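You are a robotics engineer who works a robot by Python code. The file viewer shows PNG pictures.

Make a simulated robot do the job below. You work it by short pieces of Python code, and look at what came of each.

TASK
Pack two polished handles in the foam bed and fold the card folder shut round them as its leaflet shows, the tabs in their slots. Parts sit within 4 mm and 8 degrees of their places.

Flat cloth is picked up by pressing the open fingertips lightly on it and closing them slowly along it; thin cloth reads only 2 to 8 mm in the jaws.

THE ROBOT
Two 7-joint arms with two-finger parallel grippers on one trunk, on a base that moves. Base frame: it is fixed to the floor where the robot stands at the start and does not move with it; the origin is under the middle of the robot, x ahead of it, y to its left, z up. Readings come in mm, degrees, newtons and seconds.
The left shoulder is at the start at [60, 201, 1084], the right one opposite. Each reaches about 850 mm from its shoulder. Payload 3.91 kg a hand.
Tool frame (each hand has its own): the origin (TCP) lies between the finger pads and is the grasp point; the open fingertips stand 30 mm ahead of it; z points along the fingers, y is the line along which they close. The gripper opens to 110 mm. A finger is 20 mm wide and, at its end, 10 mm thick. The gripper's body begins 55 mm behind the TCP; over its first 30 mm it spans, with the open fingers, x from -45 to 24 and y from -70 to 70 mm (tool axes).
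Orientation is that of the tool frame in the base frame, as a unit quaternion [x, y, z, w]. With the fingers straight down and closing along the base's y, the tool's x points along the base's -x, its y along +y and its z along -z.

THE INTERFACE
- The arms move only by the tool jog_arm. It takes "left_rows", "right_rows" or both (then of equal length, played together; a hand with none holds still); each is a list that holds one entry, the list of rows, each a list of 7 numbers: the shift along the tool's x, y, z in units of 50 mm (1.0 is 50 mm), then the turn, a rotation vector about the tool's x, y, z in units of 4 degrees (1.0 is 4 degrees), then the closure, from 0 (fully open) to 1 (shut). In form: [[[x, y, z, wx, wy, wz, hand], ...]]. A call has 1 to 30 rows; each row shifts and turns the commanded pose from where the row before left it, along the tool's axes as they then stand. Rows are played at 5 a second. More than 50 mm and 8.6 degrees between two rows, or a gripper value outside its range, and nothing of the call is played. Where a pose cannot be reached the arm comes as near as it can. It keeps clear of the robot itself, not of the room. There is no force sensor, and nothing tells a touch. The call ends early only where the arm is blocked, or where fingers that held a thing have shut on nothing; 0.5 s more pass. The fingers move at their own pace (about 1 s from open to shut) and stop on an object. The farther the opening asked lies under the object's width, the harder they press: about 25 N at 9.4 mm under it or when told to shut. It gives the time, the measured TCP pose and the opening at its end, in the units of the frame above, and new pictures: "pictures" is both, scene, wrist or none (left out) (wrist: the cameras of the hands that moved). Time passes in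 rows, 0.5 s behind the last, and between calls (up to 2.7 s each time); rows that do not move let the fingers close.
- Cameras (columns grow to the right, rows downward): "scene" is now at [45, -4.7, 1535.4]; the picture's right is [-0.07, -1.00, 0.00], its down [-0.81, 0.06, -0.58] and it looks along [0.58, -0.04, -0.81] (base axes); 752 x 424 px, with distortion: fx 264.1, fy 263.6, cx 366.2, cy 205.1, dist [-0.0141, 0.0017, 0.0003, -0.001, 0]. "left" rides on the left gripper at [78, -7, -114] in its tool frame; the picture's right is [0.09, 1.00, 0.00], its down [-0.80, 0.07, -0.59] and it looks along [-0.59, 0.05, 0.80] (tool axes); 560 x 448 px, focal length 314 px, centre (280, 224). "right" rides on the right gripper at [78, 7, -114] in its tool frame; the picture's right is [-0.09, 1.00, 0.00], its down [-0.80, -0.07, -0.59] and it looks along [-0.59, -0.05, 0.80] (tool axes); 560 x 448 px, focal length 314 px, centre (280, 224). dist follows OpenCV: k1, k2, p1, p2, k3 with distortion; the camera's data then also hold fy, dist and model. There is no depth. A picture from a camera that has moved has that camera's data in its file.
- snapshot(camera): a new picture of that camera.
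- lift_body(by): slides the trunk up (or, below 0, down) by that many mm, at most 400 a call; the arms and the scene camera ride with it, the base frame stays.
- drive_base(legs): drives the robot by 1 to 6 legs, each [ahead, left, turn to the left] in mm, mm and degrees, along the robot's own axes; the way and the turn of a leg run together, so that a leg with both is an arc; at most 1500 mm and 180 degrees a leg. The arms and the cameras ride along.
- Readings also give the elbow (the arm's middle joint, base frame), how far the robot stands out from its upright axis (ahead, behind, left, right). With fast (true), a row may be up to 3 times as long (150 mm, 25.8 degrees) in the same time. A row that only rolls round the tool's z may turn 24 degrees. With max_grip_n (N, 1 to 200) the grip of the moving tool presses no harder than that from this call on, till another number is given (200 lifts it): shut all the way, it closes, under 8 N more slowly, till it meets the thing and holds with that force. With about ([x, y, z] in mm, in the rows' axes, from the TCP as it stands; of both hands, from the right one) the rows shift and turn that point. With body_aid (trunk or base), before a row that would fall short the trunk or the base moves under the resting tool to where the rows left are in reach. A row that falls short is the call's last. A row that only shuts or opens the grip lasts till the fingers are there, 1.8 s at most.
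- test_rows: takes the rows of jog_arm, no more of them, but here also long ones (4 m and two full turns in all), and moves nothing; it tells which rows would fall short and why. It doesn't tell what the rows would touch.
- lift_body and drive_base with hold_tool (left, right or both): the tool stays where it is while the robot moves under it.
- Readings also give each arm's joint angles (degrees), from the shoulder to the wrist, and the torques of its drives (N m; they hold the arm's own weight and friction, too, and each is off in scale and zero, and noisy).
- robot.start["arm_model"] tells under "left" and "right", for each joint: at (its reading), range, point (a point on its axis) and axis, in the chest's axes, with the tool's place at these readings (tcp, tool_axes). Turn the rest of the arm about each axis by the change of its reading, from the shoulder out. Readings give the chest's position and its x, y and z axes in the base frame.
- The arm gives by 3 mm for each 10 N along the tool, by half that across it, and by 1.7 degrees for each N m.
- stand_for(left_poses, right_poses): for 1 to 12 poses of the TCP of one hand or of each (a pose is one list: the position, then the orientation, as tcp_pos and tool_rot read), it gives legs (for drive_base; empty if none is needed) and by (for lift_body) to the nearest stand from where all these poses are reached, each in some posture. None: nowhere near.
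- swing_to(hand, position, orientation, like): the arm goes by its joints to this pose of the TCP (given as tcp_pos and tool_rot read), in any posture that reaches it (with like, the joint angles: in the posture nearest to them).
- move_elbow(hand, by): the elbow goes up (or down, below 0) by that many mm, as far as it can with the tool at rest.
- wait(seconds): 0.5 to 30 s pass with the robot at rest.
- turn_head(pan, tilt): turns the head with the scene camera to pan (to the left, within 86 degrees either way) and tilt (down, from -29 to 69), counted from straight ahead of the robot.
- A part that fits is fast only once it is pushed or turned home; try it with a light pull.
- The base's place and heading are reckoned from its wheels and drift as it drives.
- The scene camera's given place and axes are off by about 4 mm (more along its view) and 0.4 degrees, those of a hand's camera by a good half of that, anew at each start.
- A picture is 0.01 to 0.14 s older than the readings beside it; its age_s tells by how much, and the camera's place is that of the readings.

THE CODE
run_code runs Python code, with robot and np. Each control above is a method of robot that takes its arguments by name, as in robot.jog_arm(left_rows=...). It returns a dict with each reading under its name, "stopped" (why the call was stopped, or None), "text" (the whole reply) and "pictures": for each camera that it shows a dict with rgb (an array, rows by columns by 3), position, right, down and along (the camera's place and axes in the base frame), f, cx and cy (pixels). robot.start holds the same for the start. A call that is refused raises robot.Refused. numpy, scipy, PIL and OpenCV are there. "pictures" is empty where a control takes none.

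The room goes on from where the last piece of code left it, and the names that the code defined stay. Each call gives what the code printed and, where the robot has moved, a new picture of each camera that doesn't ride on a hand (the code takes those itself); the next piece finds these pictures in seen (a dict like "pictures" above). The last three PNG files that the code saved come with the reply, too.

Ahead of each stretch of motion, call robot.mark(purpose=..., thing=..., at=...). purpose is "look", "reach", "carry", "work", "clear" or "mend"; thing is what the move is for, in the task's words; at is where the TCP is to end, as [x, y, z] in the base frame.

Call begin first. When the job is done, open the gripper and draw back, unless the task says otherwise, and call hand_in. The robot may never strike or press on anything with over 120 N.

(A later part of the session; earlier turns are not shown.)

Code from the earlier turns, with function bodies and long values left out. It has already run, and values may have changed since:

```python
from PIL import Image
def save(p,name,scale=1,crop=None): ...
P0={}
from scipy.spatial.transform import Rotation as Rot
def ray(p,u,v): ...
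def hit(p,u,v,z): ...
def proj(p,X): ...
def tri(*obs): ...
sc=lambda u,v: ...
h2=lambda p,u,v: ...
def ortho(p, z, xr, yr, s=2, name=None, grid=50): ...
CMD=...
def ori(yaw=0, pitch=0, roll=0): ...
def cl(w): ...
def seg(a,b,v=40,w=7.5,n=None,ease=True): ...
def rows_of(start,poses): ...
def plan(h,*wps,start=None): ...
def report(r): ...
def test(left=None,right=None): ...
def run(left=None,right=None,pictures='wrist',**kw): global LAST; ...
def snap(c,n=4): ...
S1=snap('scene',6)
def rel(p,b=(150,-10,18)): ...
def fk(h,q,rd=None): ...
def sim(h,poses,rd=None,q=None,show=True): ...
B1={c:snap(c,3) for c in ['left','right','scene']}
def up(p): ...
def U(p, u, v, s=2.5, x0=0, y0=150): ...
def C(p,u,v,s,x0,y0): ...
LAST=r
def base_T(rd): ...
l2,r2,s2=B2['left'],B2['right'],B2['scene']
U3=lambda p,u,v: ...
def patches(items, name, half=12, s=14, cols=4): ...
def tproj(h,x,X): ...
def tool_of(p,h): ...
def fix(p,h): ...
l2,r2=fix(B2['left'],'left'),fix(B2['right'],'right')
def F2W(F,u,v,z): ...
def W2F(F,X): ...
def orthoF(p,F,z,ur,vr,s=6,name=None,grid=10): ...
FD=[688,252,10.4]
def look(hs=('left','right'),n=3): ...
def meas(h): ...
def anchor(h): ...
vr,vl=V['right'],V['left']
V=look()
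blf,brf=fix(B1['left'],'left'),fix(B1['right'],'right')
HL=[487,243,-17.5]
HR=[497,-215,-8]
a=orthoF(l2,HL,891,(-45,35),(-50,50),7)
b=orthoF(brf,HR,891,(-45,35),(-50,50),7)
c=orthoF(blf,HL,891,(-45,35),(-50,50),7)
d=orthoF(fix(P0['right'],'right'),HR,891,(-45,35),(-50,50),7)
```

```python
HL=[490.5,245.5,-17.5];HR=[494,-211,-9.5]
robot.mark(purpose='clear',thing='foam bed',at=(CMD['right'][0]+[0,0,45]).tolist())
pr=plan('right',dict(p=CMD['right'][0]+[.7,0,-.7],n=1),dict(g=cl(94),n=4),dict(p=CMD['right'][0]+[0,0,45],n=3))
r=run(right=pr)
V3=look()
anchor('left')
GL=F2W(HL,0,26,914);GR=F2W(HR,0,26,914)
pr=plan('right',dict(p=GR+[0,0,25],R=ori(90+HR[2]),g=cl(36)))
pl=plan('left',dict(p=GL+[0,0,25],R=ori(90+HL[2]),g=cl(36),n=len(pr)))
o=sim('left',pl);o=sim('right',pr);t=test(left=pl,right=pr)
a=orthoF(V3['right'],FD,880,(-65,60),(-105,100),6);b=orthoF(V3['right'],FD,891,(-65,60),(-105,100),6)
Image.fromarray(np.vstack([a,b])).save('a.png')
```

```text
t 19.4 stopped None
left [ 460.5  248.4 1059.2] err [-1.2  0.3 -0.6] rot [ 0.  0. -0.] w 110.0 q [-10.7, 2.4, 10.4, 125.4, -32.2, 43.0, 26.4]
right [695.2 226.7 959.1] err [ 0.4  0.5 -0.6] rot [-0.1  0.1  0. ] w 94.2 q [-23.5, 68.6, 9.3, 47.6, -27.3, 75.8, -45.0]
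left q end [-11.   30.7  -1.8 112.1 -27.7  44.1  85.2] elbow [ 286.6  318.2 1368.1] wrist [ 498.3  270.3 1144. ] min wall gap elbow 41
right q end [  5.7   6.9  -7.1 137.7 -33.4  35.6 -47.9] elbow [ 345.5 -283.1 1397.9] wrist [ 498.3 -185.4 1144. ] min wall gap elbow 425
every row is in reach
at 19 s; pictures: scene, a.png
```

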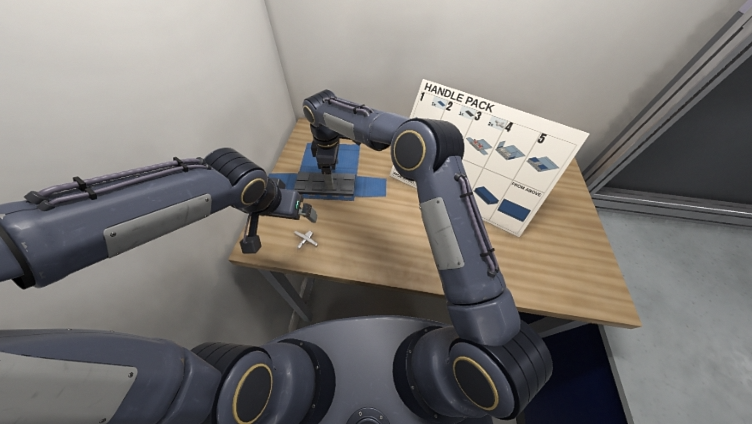

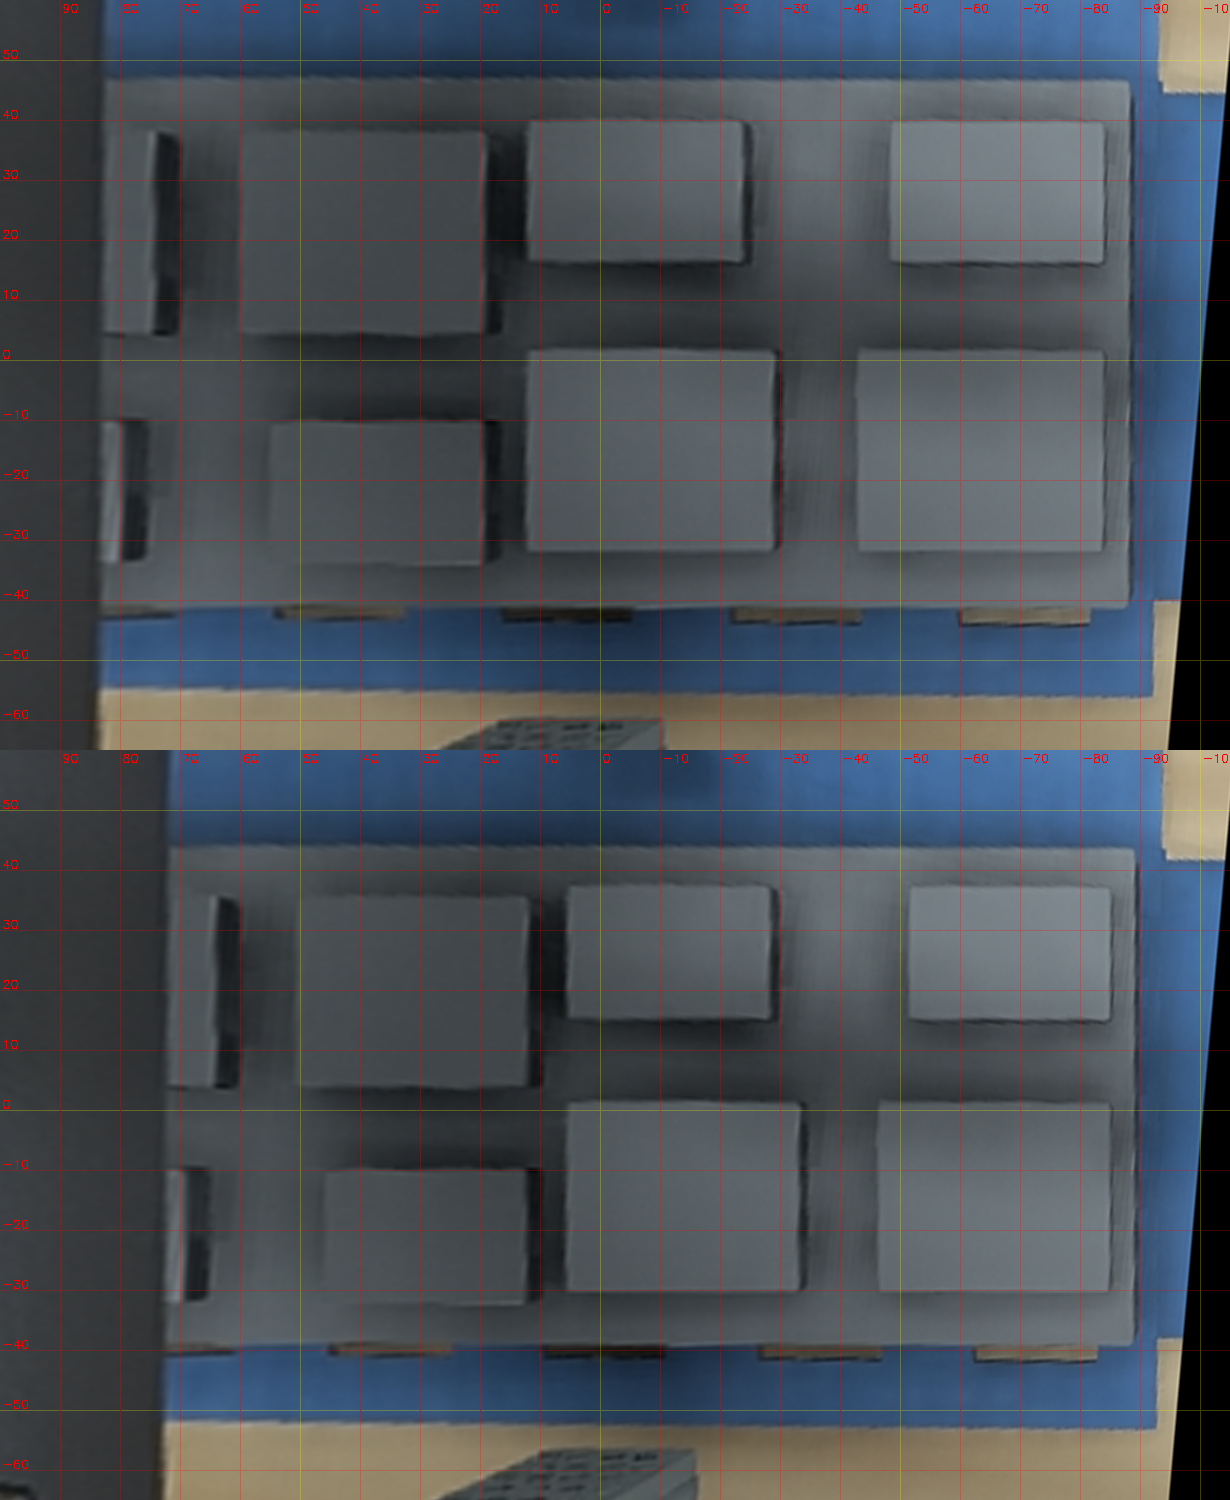

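```python
FD=[*F2W(FD,1.9,3.2,0)[:2],10.1]
robot.mark(purpose='reach',thing='handles',at=GL.tolist())
r=run(left=pl,right=pr)
V=look()
a=orthoF(V['left'],HL,891,(-45,40),(-50,60),7);b=orthoF(V['right'],HR,891,(-45,40),(-50,60),7)
Image.fromarray(np.hstack([a,b])).save('a.png');print(V['left']['tcp'],V['right']['tcp'])
Image.fromarray(np.hstack([up(V['left']),up(V['right'])])[150:]).resize((1680,447)).save('b.png')
```

```text
t 23.4 stopped None
left [498.9 269.4 939.8] err [ 0.6 -0.9  0.8] rot [ 0.2 -0.  -0.1] w 36.5 q [-11.8, 30.6, -2.5, 112.1, -27.4, 44.0, 85.0]
right [ 499.1 -185.2  938.1] err [ 0.8  0.2 -0.9] rot [ 0.3 -0.   0. ] w 36.4 q [5.9, 6.7, -7.1, 137.6, -33.1, 35.5, -48.4]
[498.  269.7 940.5] [ 499.5 -186.   938.6]
at 23 s; pictures: scene, a.png, b.png
```

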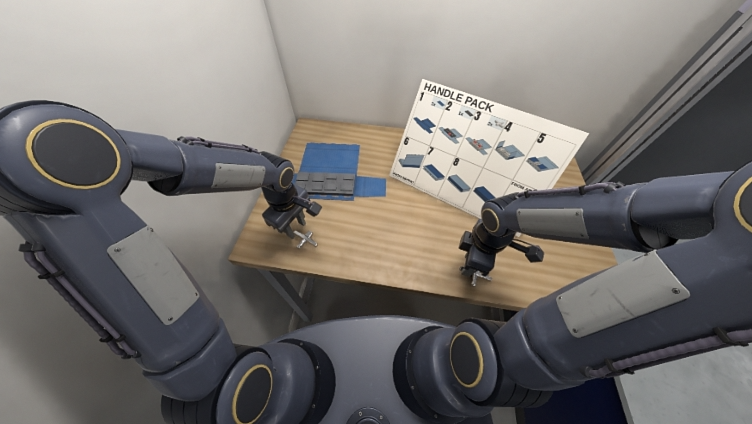

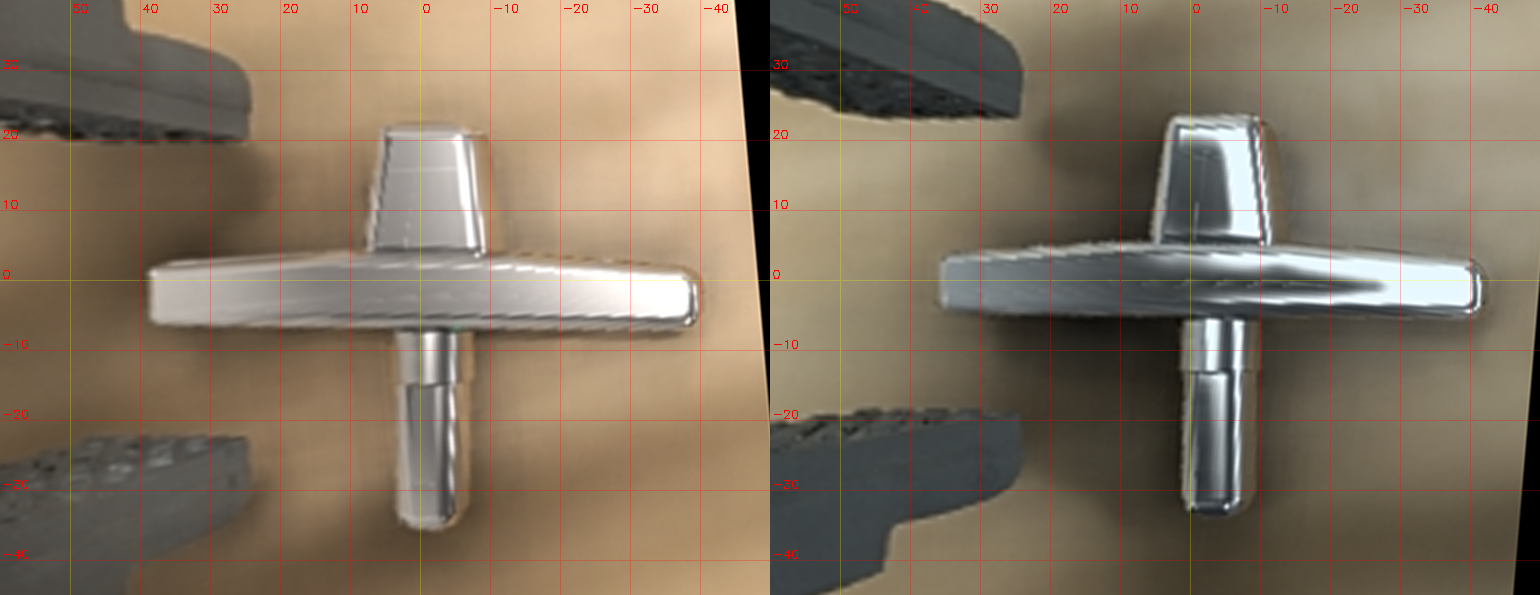

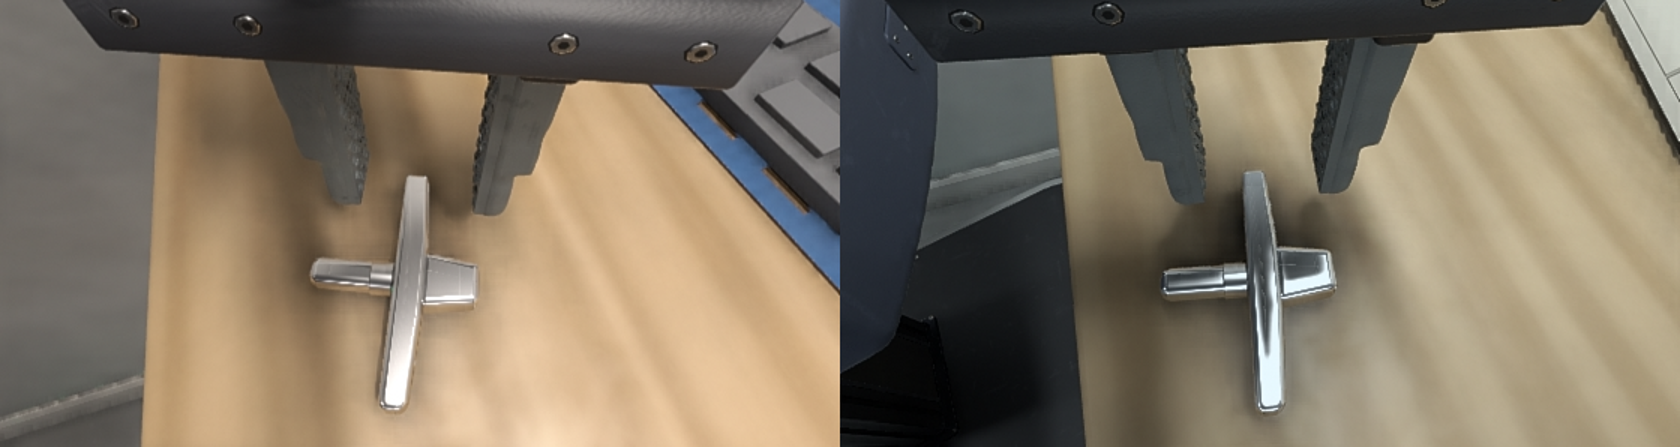

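```python
HL=[*F2W(HL,-1.7,-.3,0)[:2],-17.5];HR=[*F2W(HR,-1,-2.7,0)[:2],-9.9]
GL=F2W(HL,0,24,913.3);GR=F2W(HR,0,24,914.3)
r=run(left=plan('left',dict(p=GL,n=3),dict(g=1,n=5)),right=plan('right',dict(p=GR,R=ori(90+HR[2]),n=3),dict(g=1,n=5)),max_grip_n=30)
Vg=look();GLm,GRm=meas('left'),meas('right');print(GLm[0],GRm[0])
a=orthoF(Vg['left'],HL,891,(-45,40),(-50,60),7);b=orthoF(Vg['right'],HR,891,(-45,40),(-50,60),7)
Image.fromarray(np.hstack([a,b])).save('a.png')
TL=F2W(FD,-5.6,46.5-24,942);TR=F2W(FD,5.8,-46.5+24,942)
pl=plan('left',dict(p=GL+[3,0,30],n=2),dict(p=TL+[-8,0,8],R=ori(FD[2]-90),w=8.4),dict(p=TL,n=2))
o=sim('left',pl);t=test(left=pl);print(len(pl))
```

```text
t 26.1 stopped None
left [497.  268.6 913.6] err [ 1.  -0.   0.3] rot [ 0.2 -0.  -0.1] w 9.6 q [-11.7, 33.8, -3.8, 113.3, -28.8, 39.4, 86.3]
right [ 497.6 -189.7  914. ] err [ 0.9  0.2 -0.3] rot [0.1 0.1 0.1] w 9.8 q [7.0, 11.5, -9.3, 139.0, -37.6, 29.1, -45.2]
[497.5 268.6 913.8] [ 497.2 -189.6  914.3]
left q end [  3.8  58.4  29.7  66.9 -47.4  72.  -63. ] elbow [ 395.9  363.  1243.3] wrist [ 679.8  276.7 1147. ] min wall gap elbow 10
every row is in reach
28
at 26 s; pictures: scene, a.png
```

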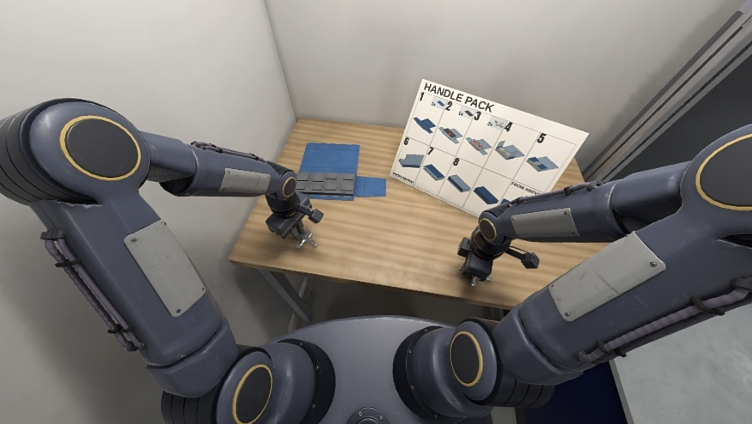

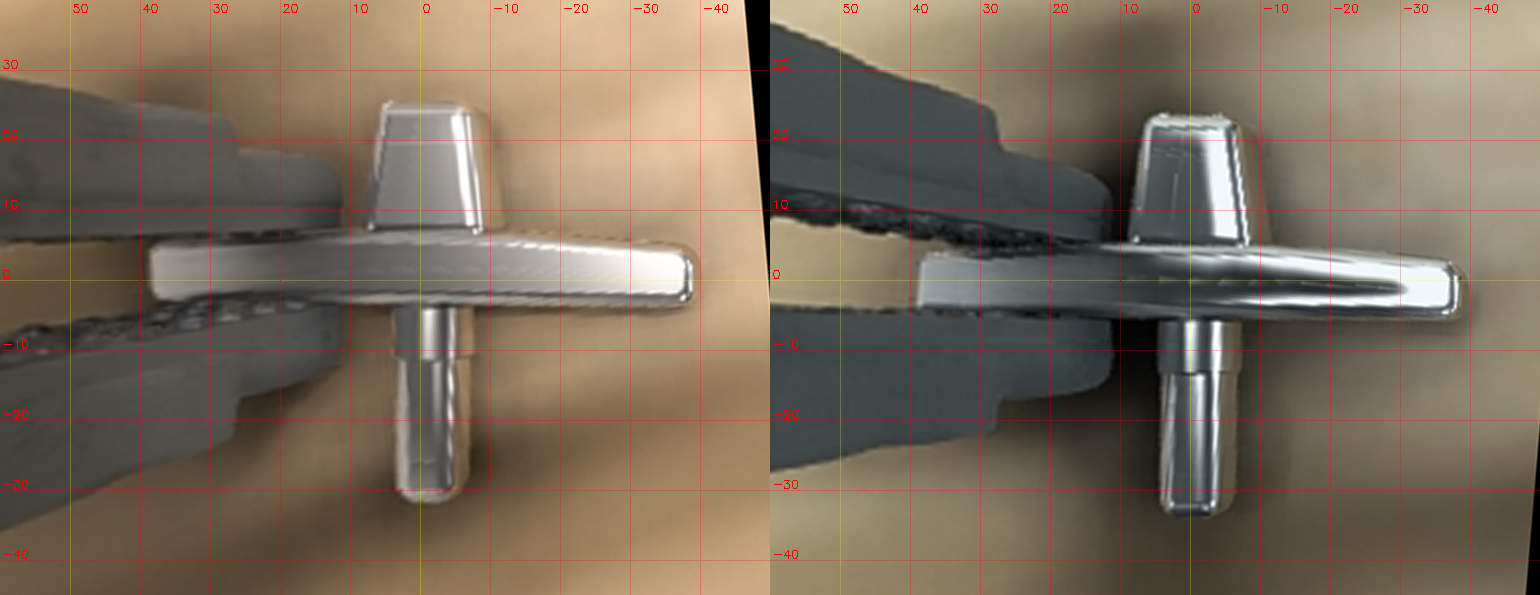

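```python
# room corner from two scene views
def bear(p,pts):
    return np.array(p['position'][:2]),np.mean([np.arctan2(*ray(p,u,v)[1][[1,0]]) for u,v in pts]),[round(np.degrees(np.arctan2(*ray(p,u,v)[1][[1,0]])),2) for u,v in pts]
a=bear(S1,[(168,1),(198,56),(228,113)]);b=bear(s2,[(262,1),(280,60),(297,116)]);print(a,b)
t=np.linalg.solve(np.array([[np.cos(a[1]),-np.cos(b[1])],[np.sin(a[1]),-np.sin(b[1])]]),b[0]-a[0]);print('corner',a[0]+t[0]*np.array([np.cos(a[1]),np.sin(a[1])]))
print('table corners',hit(s2,298,119,879),hit(s2,229,260,879),hit(S1,230,115.5,879))
def nullmove(h,q,dy):
    q=np.array(q,float);P0_,Q0,pts,_=fk(h,q);y0=pts[3][1]
    for it in range(400):
        P,Q,pts,axs=fk(h,q)
        J=np.r_[np.cross(axs,(P-pts)/1000).T,axs.T];n=np.linalg.svd(J)[2][-1]
        de=(np.cross(axs[:3],pts[3]-pts[:3]).T@n[:3])[1]
        e=np.r_[(P0_-P)/1000,(Q0*Q.inv()).as_rotvec()]
        q+=np.degrees(np.linalg.pinv(J)@e+n*np.clip((y0+dy-pts[3][1])/de,-.01,.01))
    return q,pts[3]
print(LAST['left_elbow'],LAST['stands out'])
for dy in (-30,-50,-70,-90):
    q,e=nullmove('left',LAST['left_joint angles'],dy);print(dy,q,e);o=sim('left',pl,q=q)
```

```text
(array([45.5, -4.4]), np.float64(0.4796782031157238), [np.float64(27.83), np.float64(27.47), np.float64(27.15)]) (array([195.3,  -0.5]), np.float64(0.5487421120684473), [np.float64(31.94), np.float64(31.49), np.float64(30.89)])
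corner [1007.2  495.9]
table corners [994.2 476.4 879. ] [387.1 423.  879. ] [995.9 479.9 879. ]
[300.2, 313.8, 1360.8] [475.0, 287.0, 325.0, 390.0]
-30 [-21.   34.7 -15.5 113.3 -18.8  37.1  77.8] [ 308.3  283.8 1368.6]
left q end [ -0.4  56.7  21.   66.9 -40.   69.  -66.3] elbow [ 396.7  345.1 1258.8] wrist [ 679.8  276.7 1147. ] min wall gap elbow 30
-50 [-26.7  35.8 -22.8 113.3 -11.7  36.1  71.7] [ 311.8  263.8 1371.7]
left q end [ -3.4  55.9  15.2  66.9 -35.1  67.3 -68.7] elbow [ 397.5  332.6 1267.4] wrist [ 679.8  276.7 1147. ] min wall gap elbow 43
-70 [-31.9  37.4 -29.5 113.3  -4.4  35.5  65.3] [ 315.5  243.8 1373.4]
left q end [ -6.4  55.4   9.5  66.9 -30.3  65.9 -71.2] elbow [ 398.5  319.8 1274.7] wrist [ 679.8  276.7 1147. ] min wall gap elbow 56
-90 [-36.6  39.2 -35.8 113.3   3.   35.5  58.9] [ 319.3  223.8 1373.5]
left q end [ -9.3  55.1   3.9  66.9 -25.4  64.6 -73.8] elbow [ 399.6  306.8 1280.8] wrist [ 679.8  276.7 1147. ] min wall gap elbow 69
at 26 s; pictures: none, as the robot has not moved
```

```python
robot.mark(purpose='carry',thing='left handle',at=(TL-[0,0,16]).tolist())
r=run(left=plan('left',dict(p=GL+[3,0,32],n=2)),right=plan('right',dict(p=GR+[0,3,32],n=2)),pictures=None)
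r=robot.move_elbow(hand='left',by=10);LAST=r;report(r);print(r['left_elbow'])
pl=plan('left',dict(p=TL+[-8,0,6],R=ori(FD[2]-90),w=8.4),dict(p=TL-[0,0,4],n=2))
o=sim('left',pl)
```

```text
STOPPED time: 27.2
left_tcp_pos: [501.1, 267.3, 945.4]
left_tool_rot: [-0.591, 0.807, 0.002, 0.001]
left_width: 9.6
left_joint angles: [-12.5, 30.0, -2.6, 111.6, -26.7, 45.2, 84.8]
left_joint torques: [-4.95, -10.38, 2.23, -4.14, -0.05, -0.09, 0.03]
left_elbow: [281.7, 314.4, 1372.4]
right_tcp_pos: [497.0, -184.9, 946.4]
right_tool_rot: [-0.644, 0.765, 0.003, 0.001]
right_width: 0.0
right_joint angles: [5.8, 4.9, -6.5, 137.6, -32.0, 37.5, -48.9]
right_joint torques: [-1.94, -5.9, 1.1, -3.09, -0.05, -0.09, 0.03]
right_elbow: [332.2, -285.9, 1398.8]
left joints allow a turn about the tool's z of: [290.0, -160.0]
right joints allow a turn about the tool's z of: [220.0, -120.0]
trunk travel left (down, up): [-528.0, 62.0]
robot x, y, heading: [150.1, -10.3, 18.0]
stands out: [478.0, 287.0, 332.0, 386.0]
chest position: [152.5, -9.6, 1083.5]
chest axes: [[0.9515, 0.3075, -0.0014], [-0.3075, 0.9515, 0.0003], [0.0014, 0.0002, 1.0]]
head pan, tilt: [-4.1, 54.5]
stopped in row 2 (right hand): the held thing left the tool; the commanded pose is now the measured one
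t 27.2 stopped stopped in row 2 (right hand): the held thing left the tool; the commanded pose is now the measured one
left [501.1 267.3 945.4] err [ 2.1 -1.3  0.1] rot [ 0.3  0.  -0.1] w 9.6 q [-12.5, 30.0, -2.6, 111.6, -26.7, 45.2, 84.8]
right [ 497.  -184.9  946.4] err [0.3 2.  0.1] rot [0.3 0.1 0.1] w 0.0 q [5.8, 4.9, -6.5, 137.6, -32.0, 37.5, -48.9]
t 27.9 stopped None
left [501.3 266.9 945.4] err [ 2.3 -1.7  0.1] rot [ 0.3  0.  -0.1] w 9.6 q [-19.6, 30.5, -11.5, 111.7, -20.7, 43.5, 79.7]
right [ 497.1 -185.2  946.4] err [0.4 1.7 0.1] rot [0.3 0.1 0.1] w 0.0 q [5.8, 5.0, -6.6, 137.6, -32.1, 37.4, -48.8]
[285.4, 292.2, 1378.1]
left q end [  0.9  57.5  23.3  67.  -42.3  69.3 -65.3] elbow [ 397.5  350.3 1253.3] wrist [ 679.8  276.7 1143. ] min wall gap elbow 24
at 28 s; pictures: scene
```

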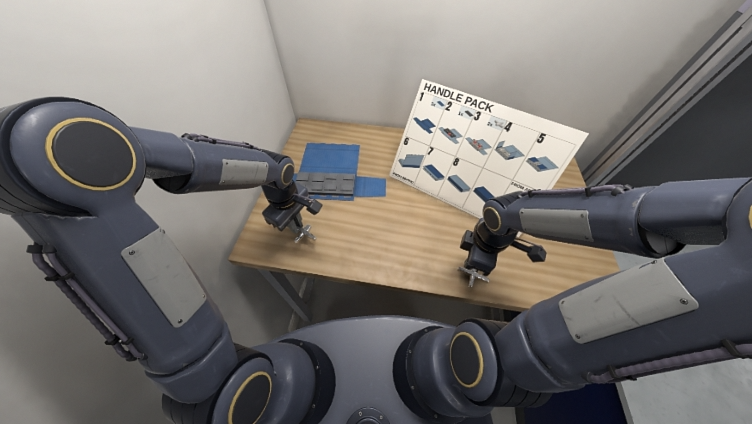

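```python
anchor('left');anchor('right')
V=look()
a=orthoF(V['left'],HL,891+31.6,(-45,40),(-50,60),7);b=orthoF(V['right'],HR,891,(-45,40),(-50,60),7)
Image.fromarray(np.hstack([a,b])).save('a.png');print(V['left']['tcp'],V['right']['tcp'])
Image.fromarray(np.vstack([np.hstack([up(W['left'])[230:,160:400],up(W['right'])[230:,160:400]]) for W in (Vg,V)])).resize((1440,1308),Image.LANCZOS).save('b.png')
```

```text
[499.6 266.6 945.9] [ 498.3 -186.7  945.9]
at 28 s; pictures: a.png, b.png
```

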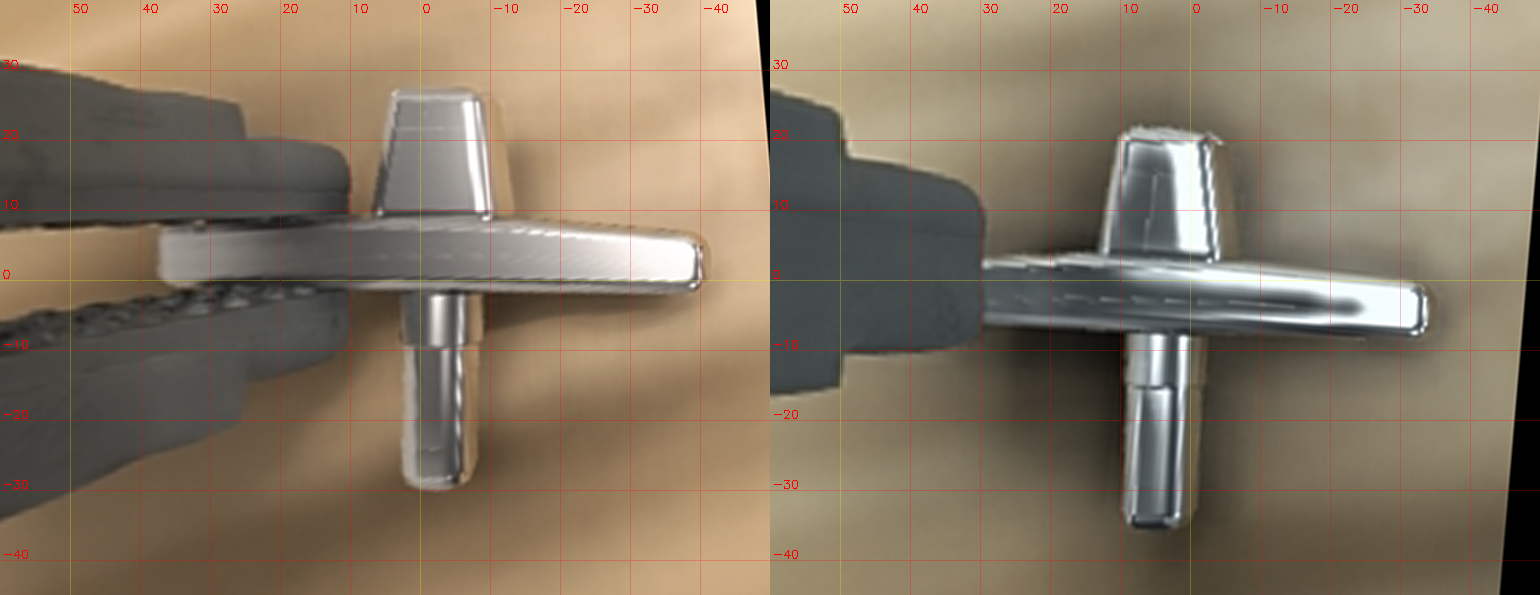

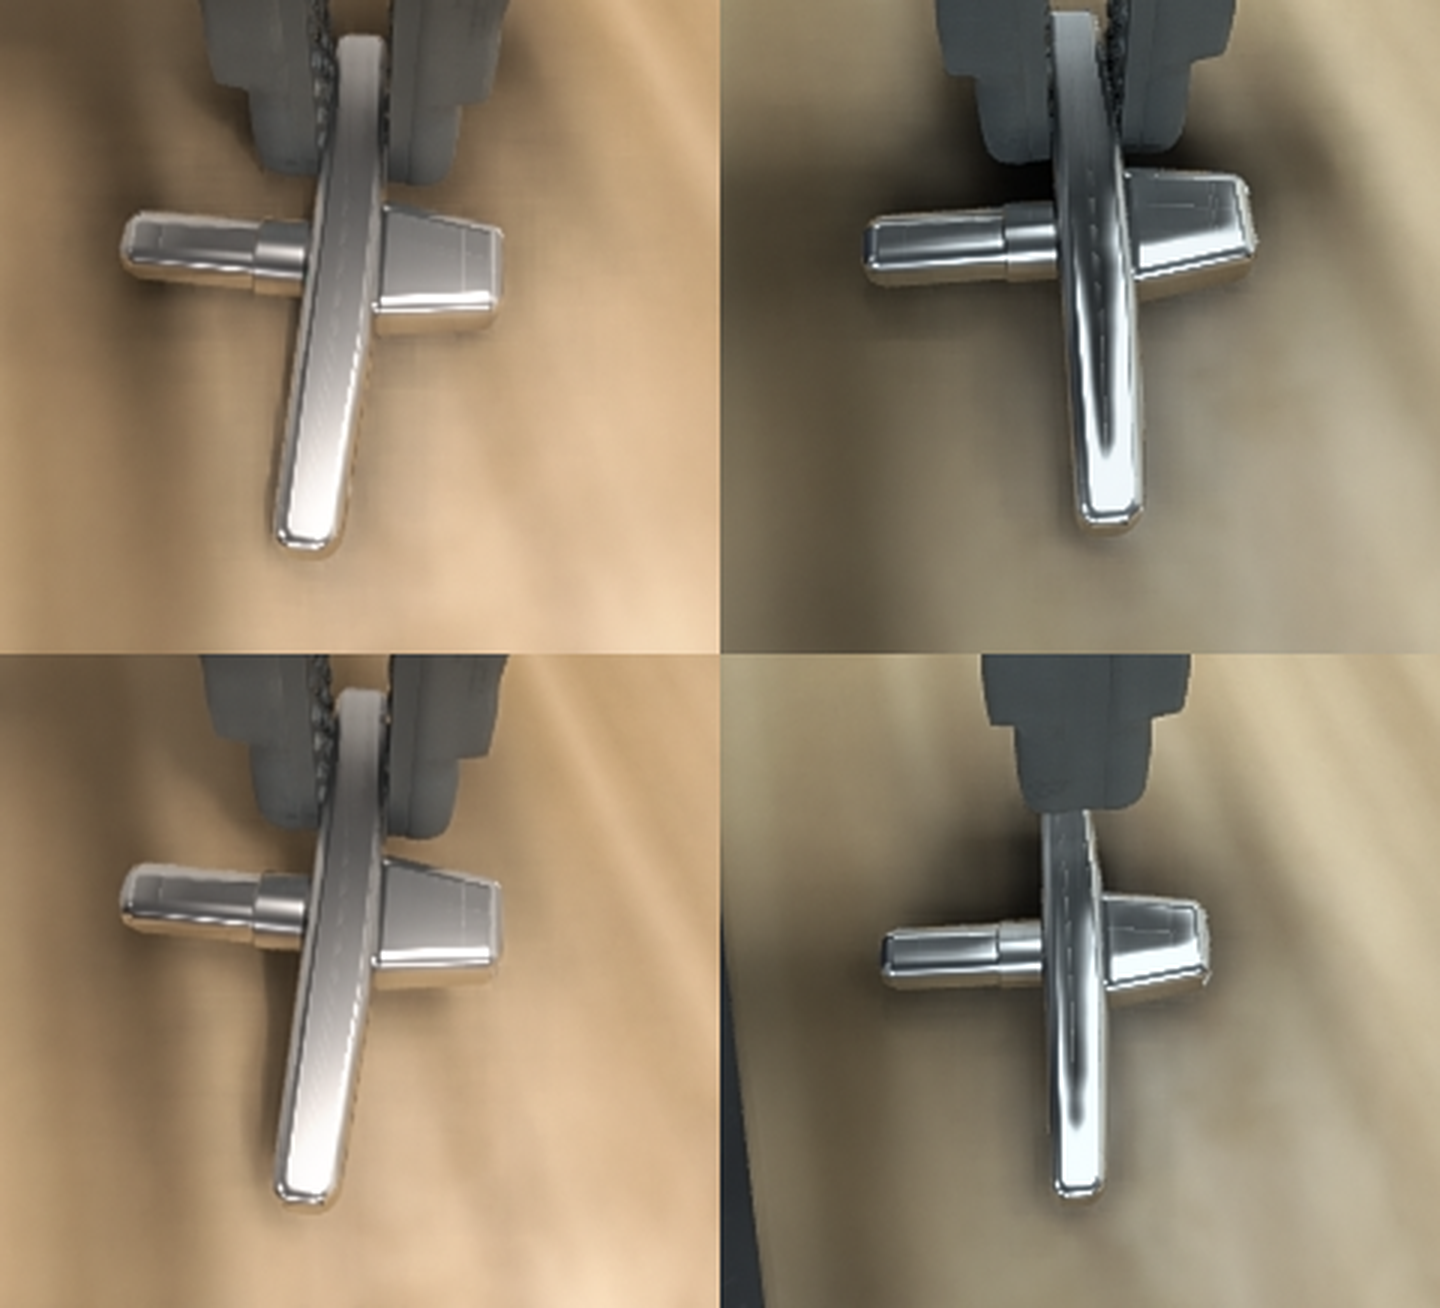

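```python
Vr_h=V['right']
pl=plan('left',dict(p=TL-[0,0,5],R=ori(FD[2]-90),w=8.4));print(len(pl))
robot.mark(purpose='carry',thing='left handle',at=(TL-[0,0,16]).tolist())
r=run(left=pl);print(r['left_elbow'])
V=look(['left']);vl=V['left'];print(vl['tcp'])
dz=vl['tcp'][2]-Vg['left']['tcp'][2]
a=orthoF(vl,FD,896.5,(-50,50),(0,105),7);b=orthoF(vl,FD,891+dz,(-50,50),(0,105),7)
Image.fromarray(np.hstack([a,b])).save('a.png');save(up(vl),'l.png',2.5,(0,150,560,448))
```

```text
24
t 33.2 stopped None
left [680.4 277.9 937.9] err [0.6 1.2 0.9] rot [-0.1 -0.2 -0.1] w 9.5 q [0.3, 56.9, 22.0, 67.8, -41.2, 68.3, -65.5]
right [ 497.  -185.1  946.3] err [-0.7  0.9  0.1] rot [0.1 0.  0.1] w 0.0 q [5.8, 4.9, -6.6, 137.7, -32.1, 37.4, -48.9]
[396.5, 351.5, 1254.5]
[679.7 276.6 936.5]
at 33 s; pictures: scene, a.png, l.png
```

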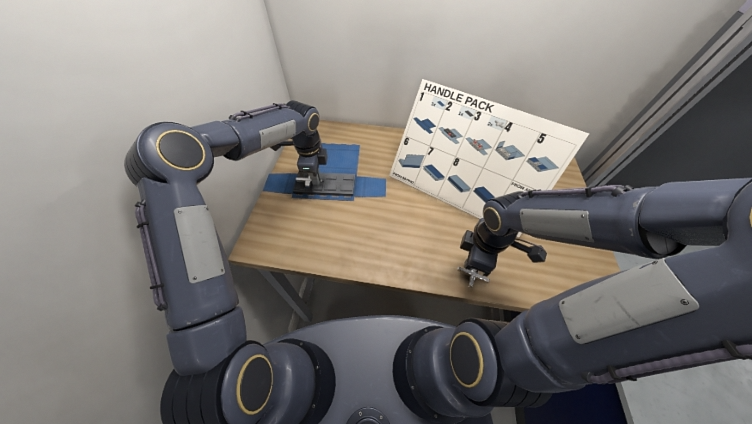

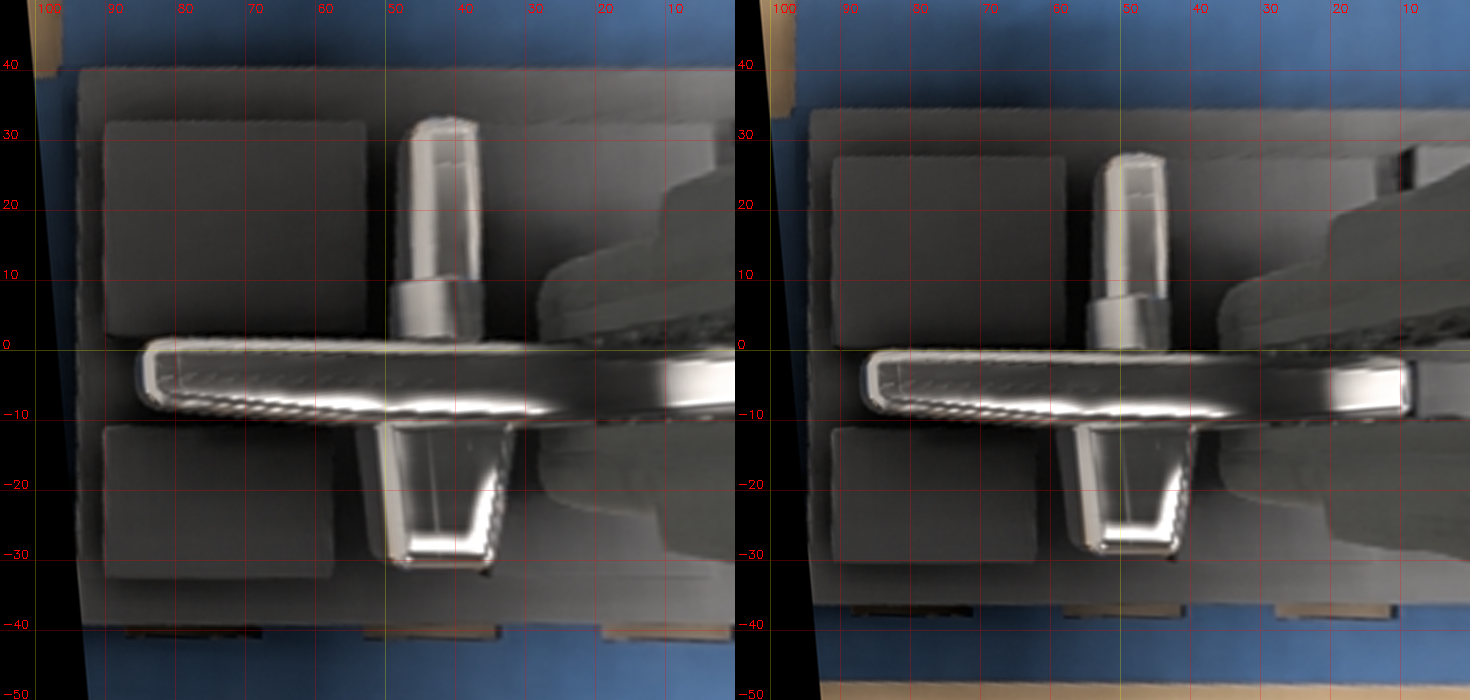

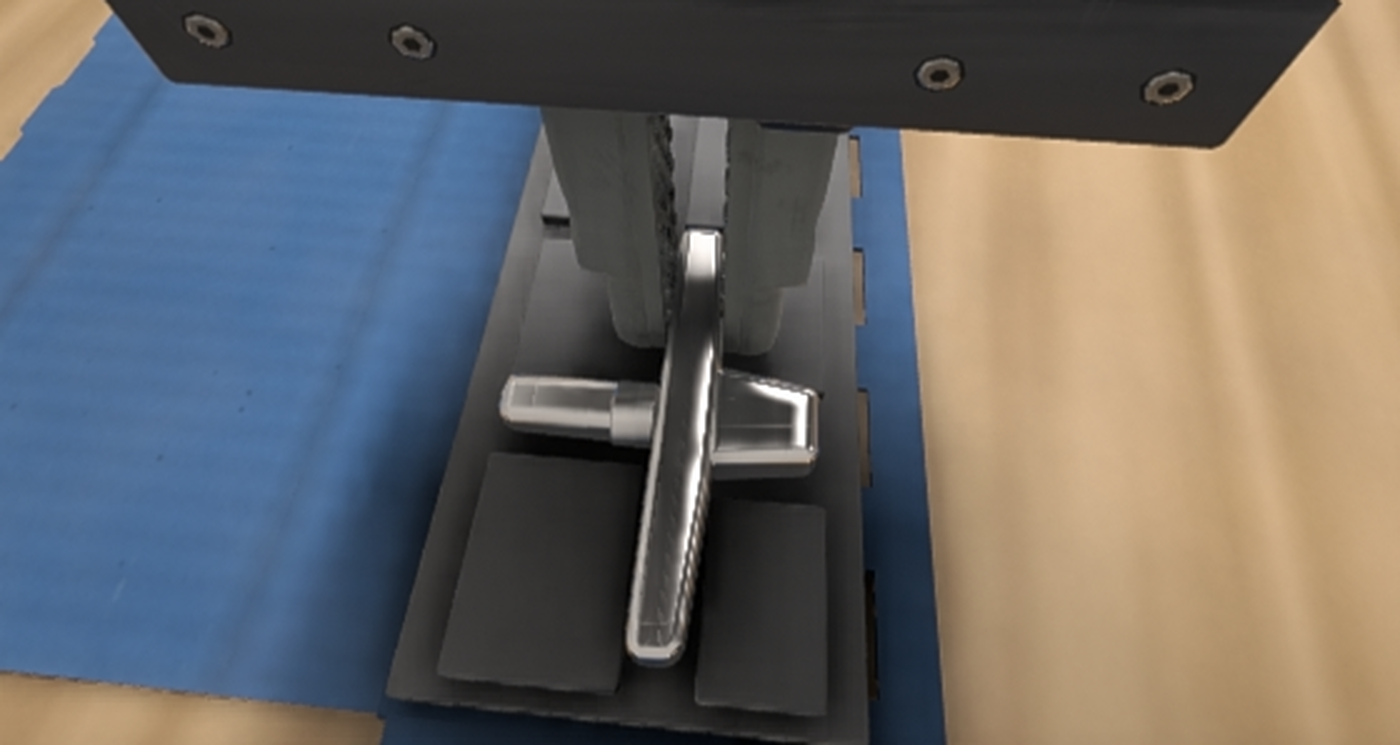

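```python
d=F2W([0,0,FD[2]],0.5,-0.9,-11.5)
r=run(left=plan('left',dict(p=CMD['left'][0]+d*[1,1,.45],n=2),dict(p=CMD['left'][0]+d,n=2)))
V=look(['left']);a=orthoF(V['left'],FD,899,(-50,50),(0,105),7);print(V['left']['tcp'])
robot.mark(purpose='clear',thing='left handle',at=(CMD['left'][0]+[0,0,35]).tolist())
r=run(left=plan('left',dict(g=cl(26),n=4),dict(p=CMD['left'][0]+[0,0,35],n=3)))
V=look(['left']);b=orthoF(V['left'],FD,899,(-50,50),(0,105),7)
Image.fromarray(np.hstack([a,b])).save('a.png');save(up(V['left']),'l.png',2.5,(0,150,560,448));V4=V
```

```text
t 34.2 stopped None
left [679.5 275.5 928.4] err [-1.  -0.4  2.9] rot [-0.1 -0.2  0.1] w 9.5 q [0.3, 57.8, 21.6, 67.7, -41.4, 67.5, -65.2]
right [ 496.7 -185.1  946.4] err [-1.   0.9  0.2] rot [0.1 0.  0.1] w 0.0 q [5.8, 4.9, -6.6, 137.7, -32.1, 37.3, -48.9]
[679.8 276.1 929.1]
t 36.4 stopped None
left [679.7 275.3 961.8] err [-0.8 -0.6  1.3] rot [ 0.  -0.2  0.2] w 25.4 q [-0.7, 55.2, 22.3, 66.5, -40.0, 71.3, -66.0]
right [ 496.9 -185.1  946.4] err [-0.8  0.9  0.2] rot [0.1 0.  0.1] w 0.0 q [5.8, 4.9, -6.6, 137.7, -32.1, 37.4, -48.9]
at 36 s; pictures: scene, a.png, l.png
```

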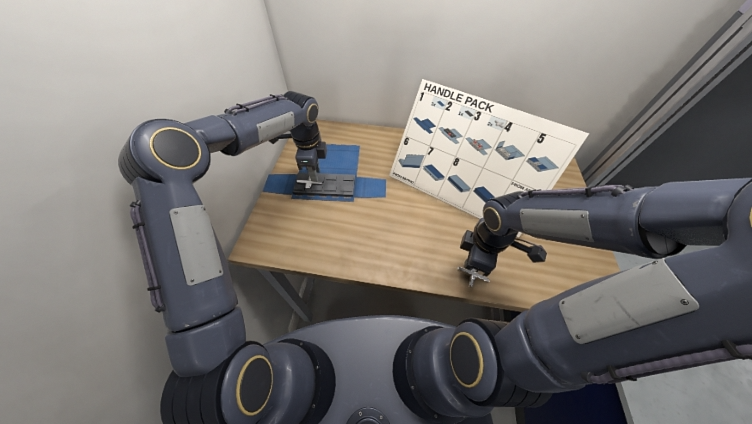

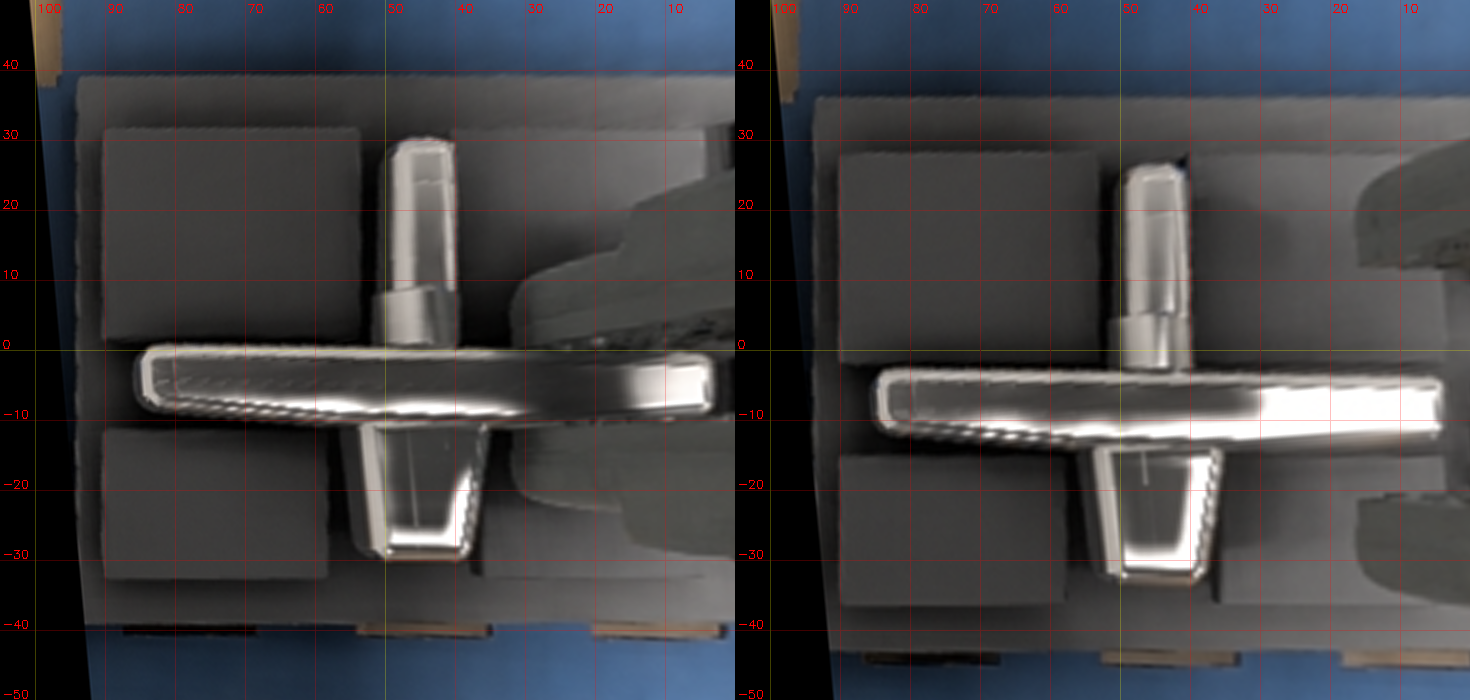

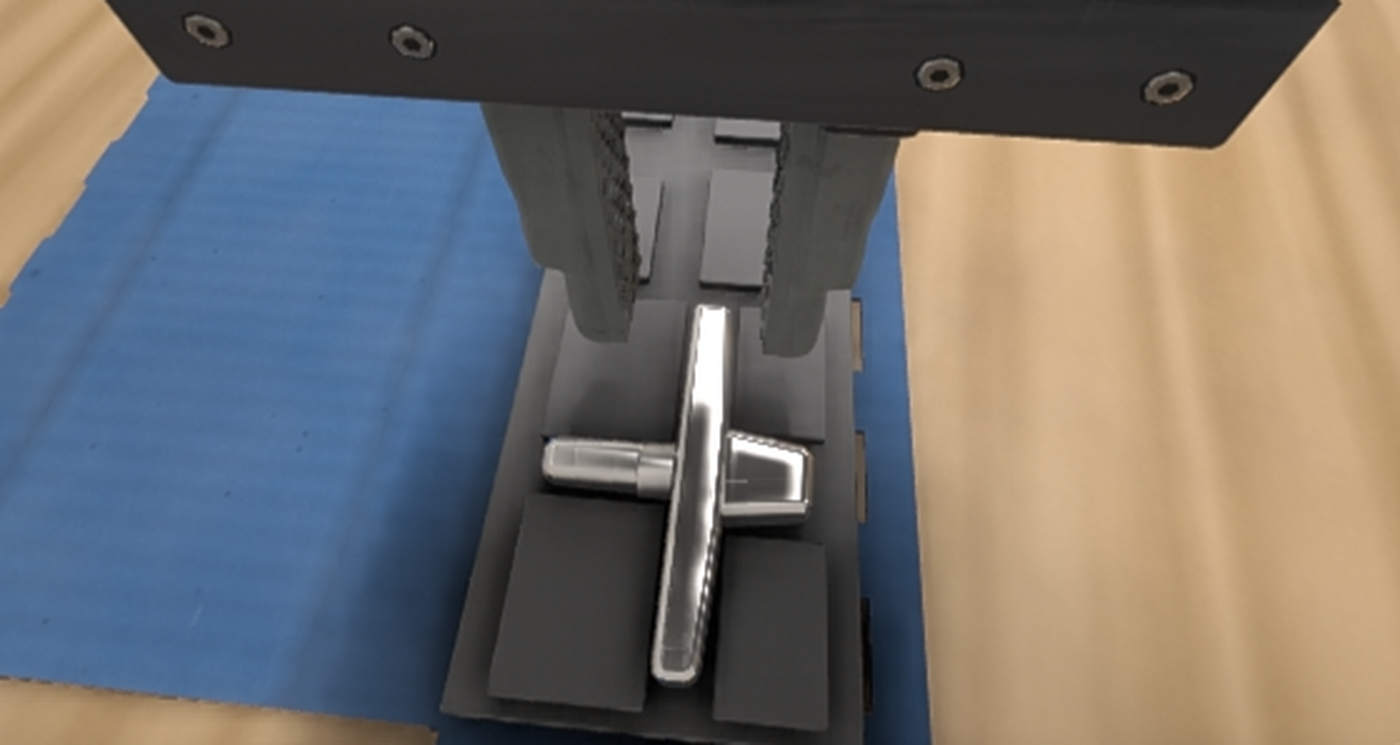

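```python
s4=snap('scene',6)
a=orthoF(s2,FD,880,(-80,110),(-210,210),3.6,grid=50);b=orthoF(s4,FD,880,(-80,110),(-210,210),3.6,grid=50)
Image.fromarray(np.vstack([a,b])).save('a.png');print(s2['position'],s4['position'],V4['left']['tcp'])
orthoF(V4['left'],FD,880,(-70,215),(-80,110),4.5,'b.png')
```

```text
[ 195.3   -0.5 1535.4] [ 195.8   -1.2 1535.8] [679.2 275.5 961.9]
at 36 s; pictures: a.png, b.png
```

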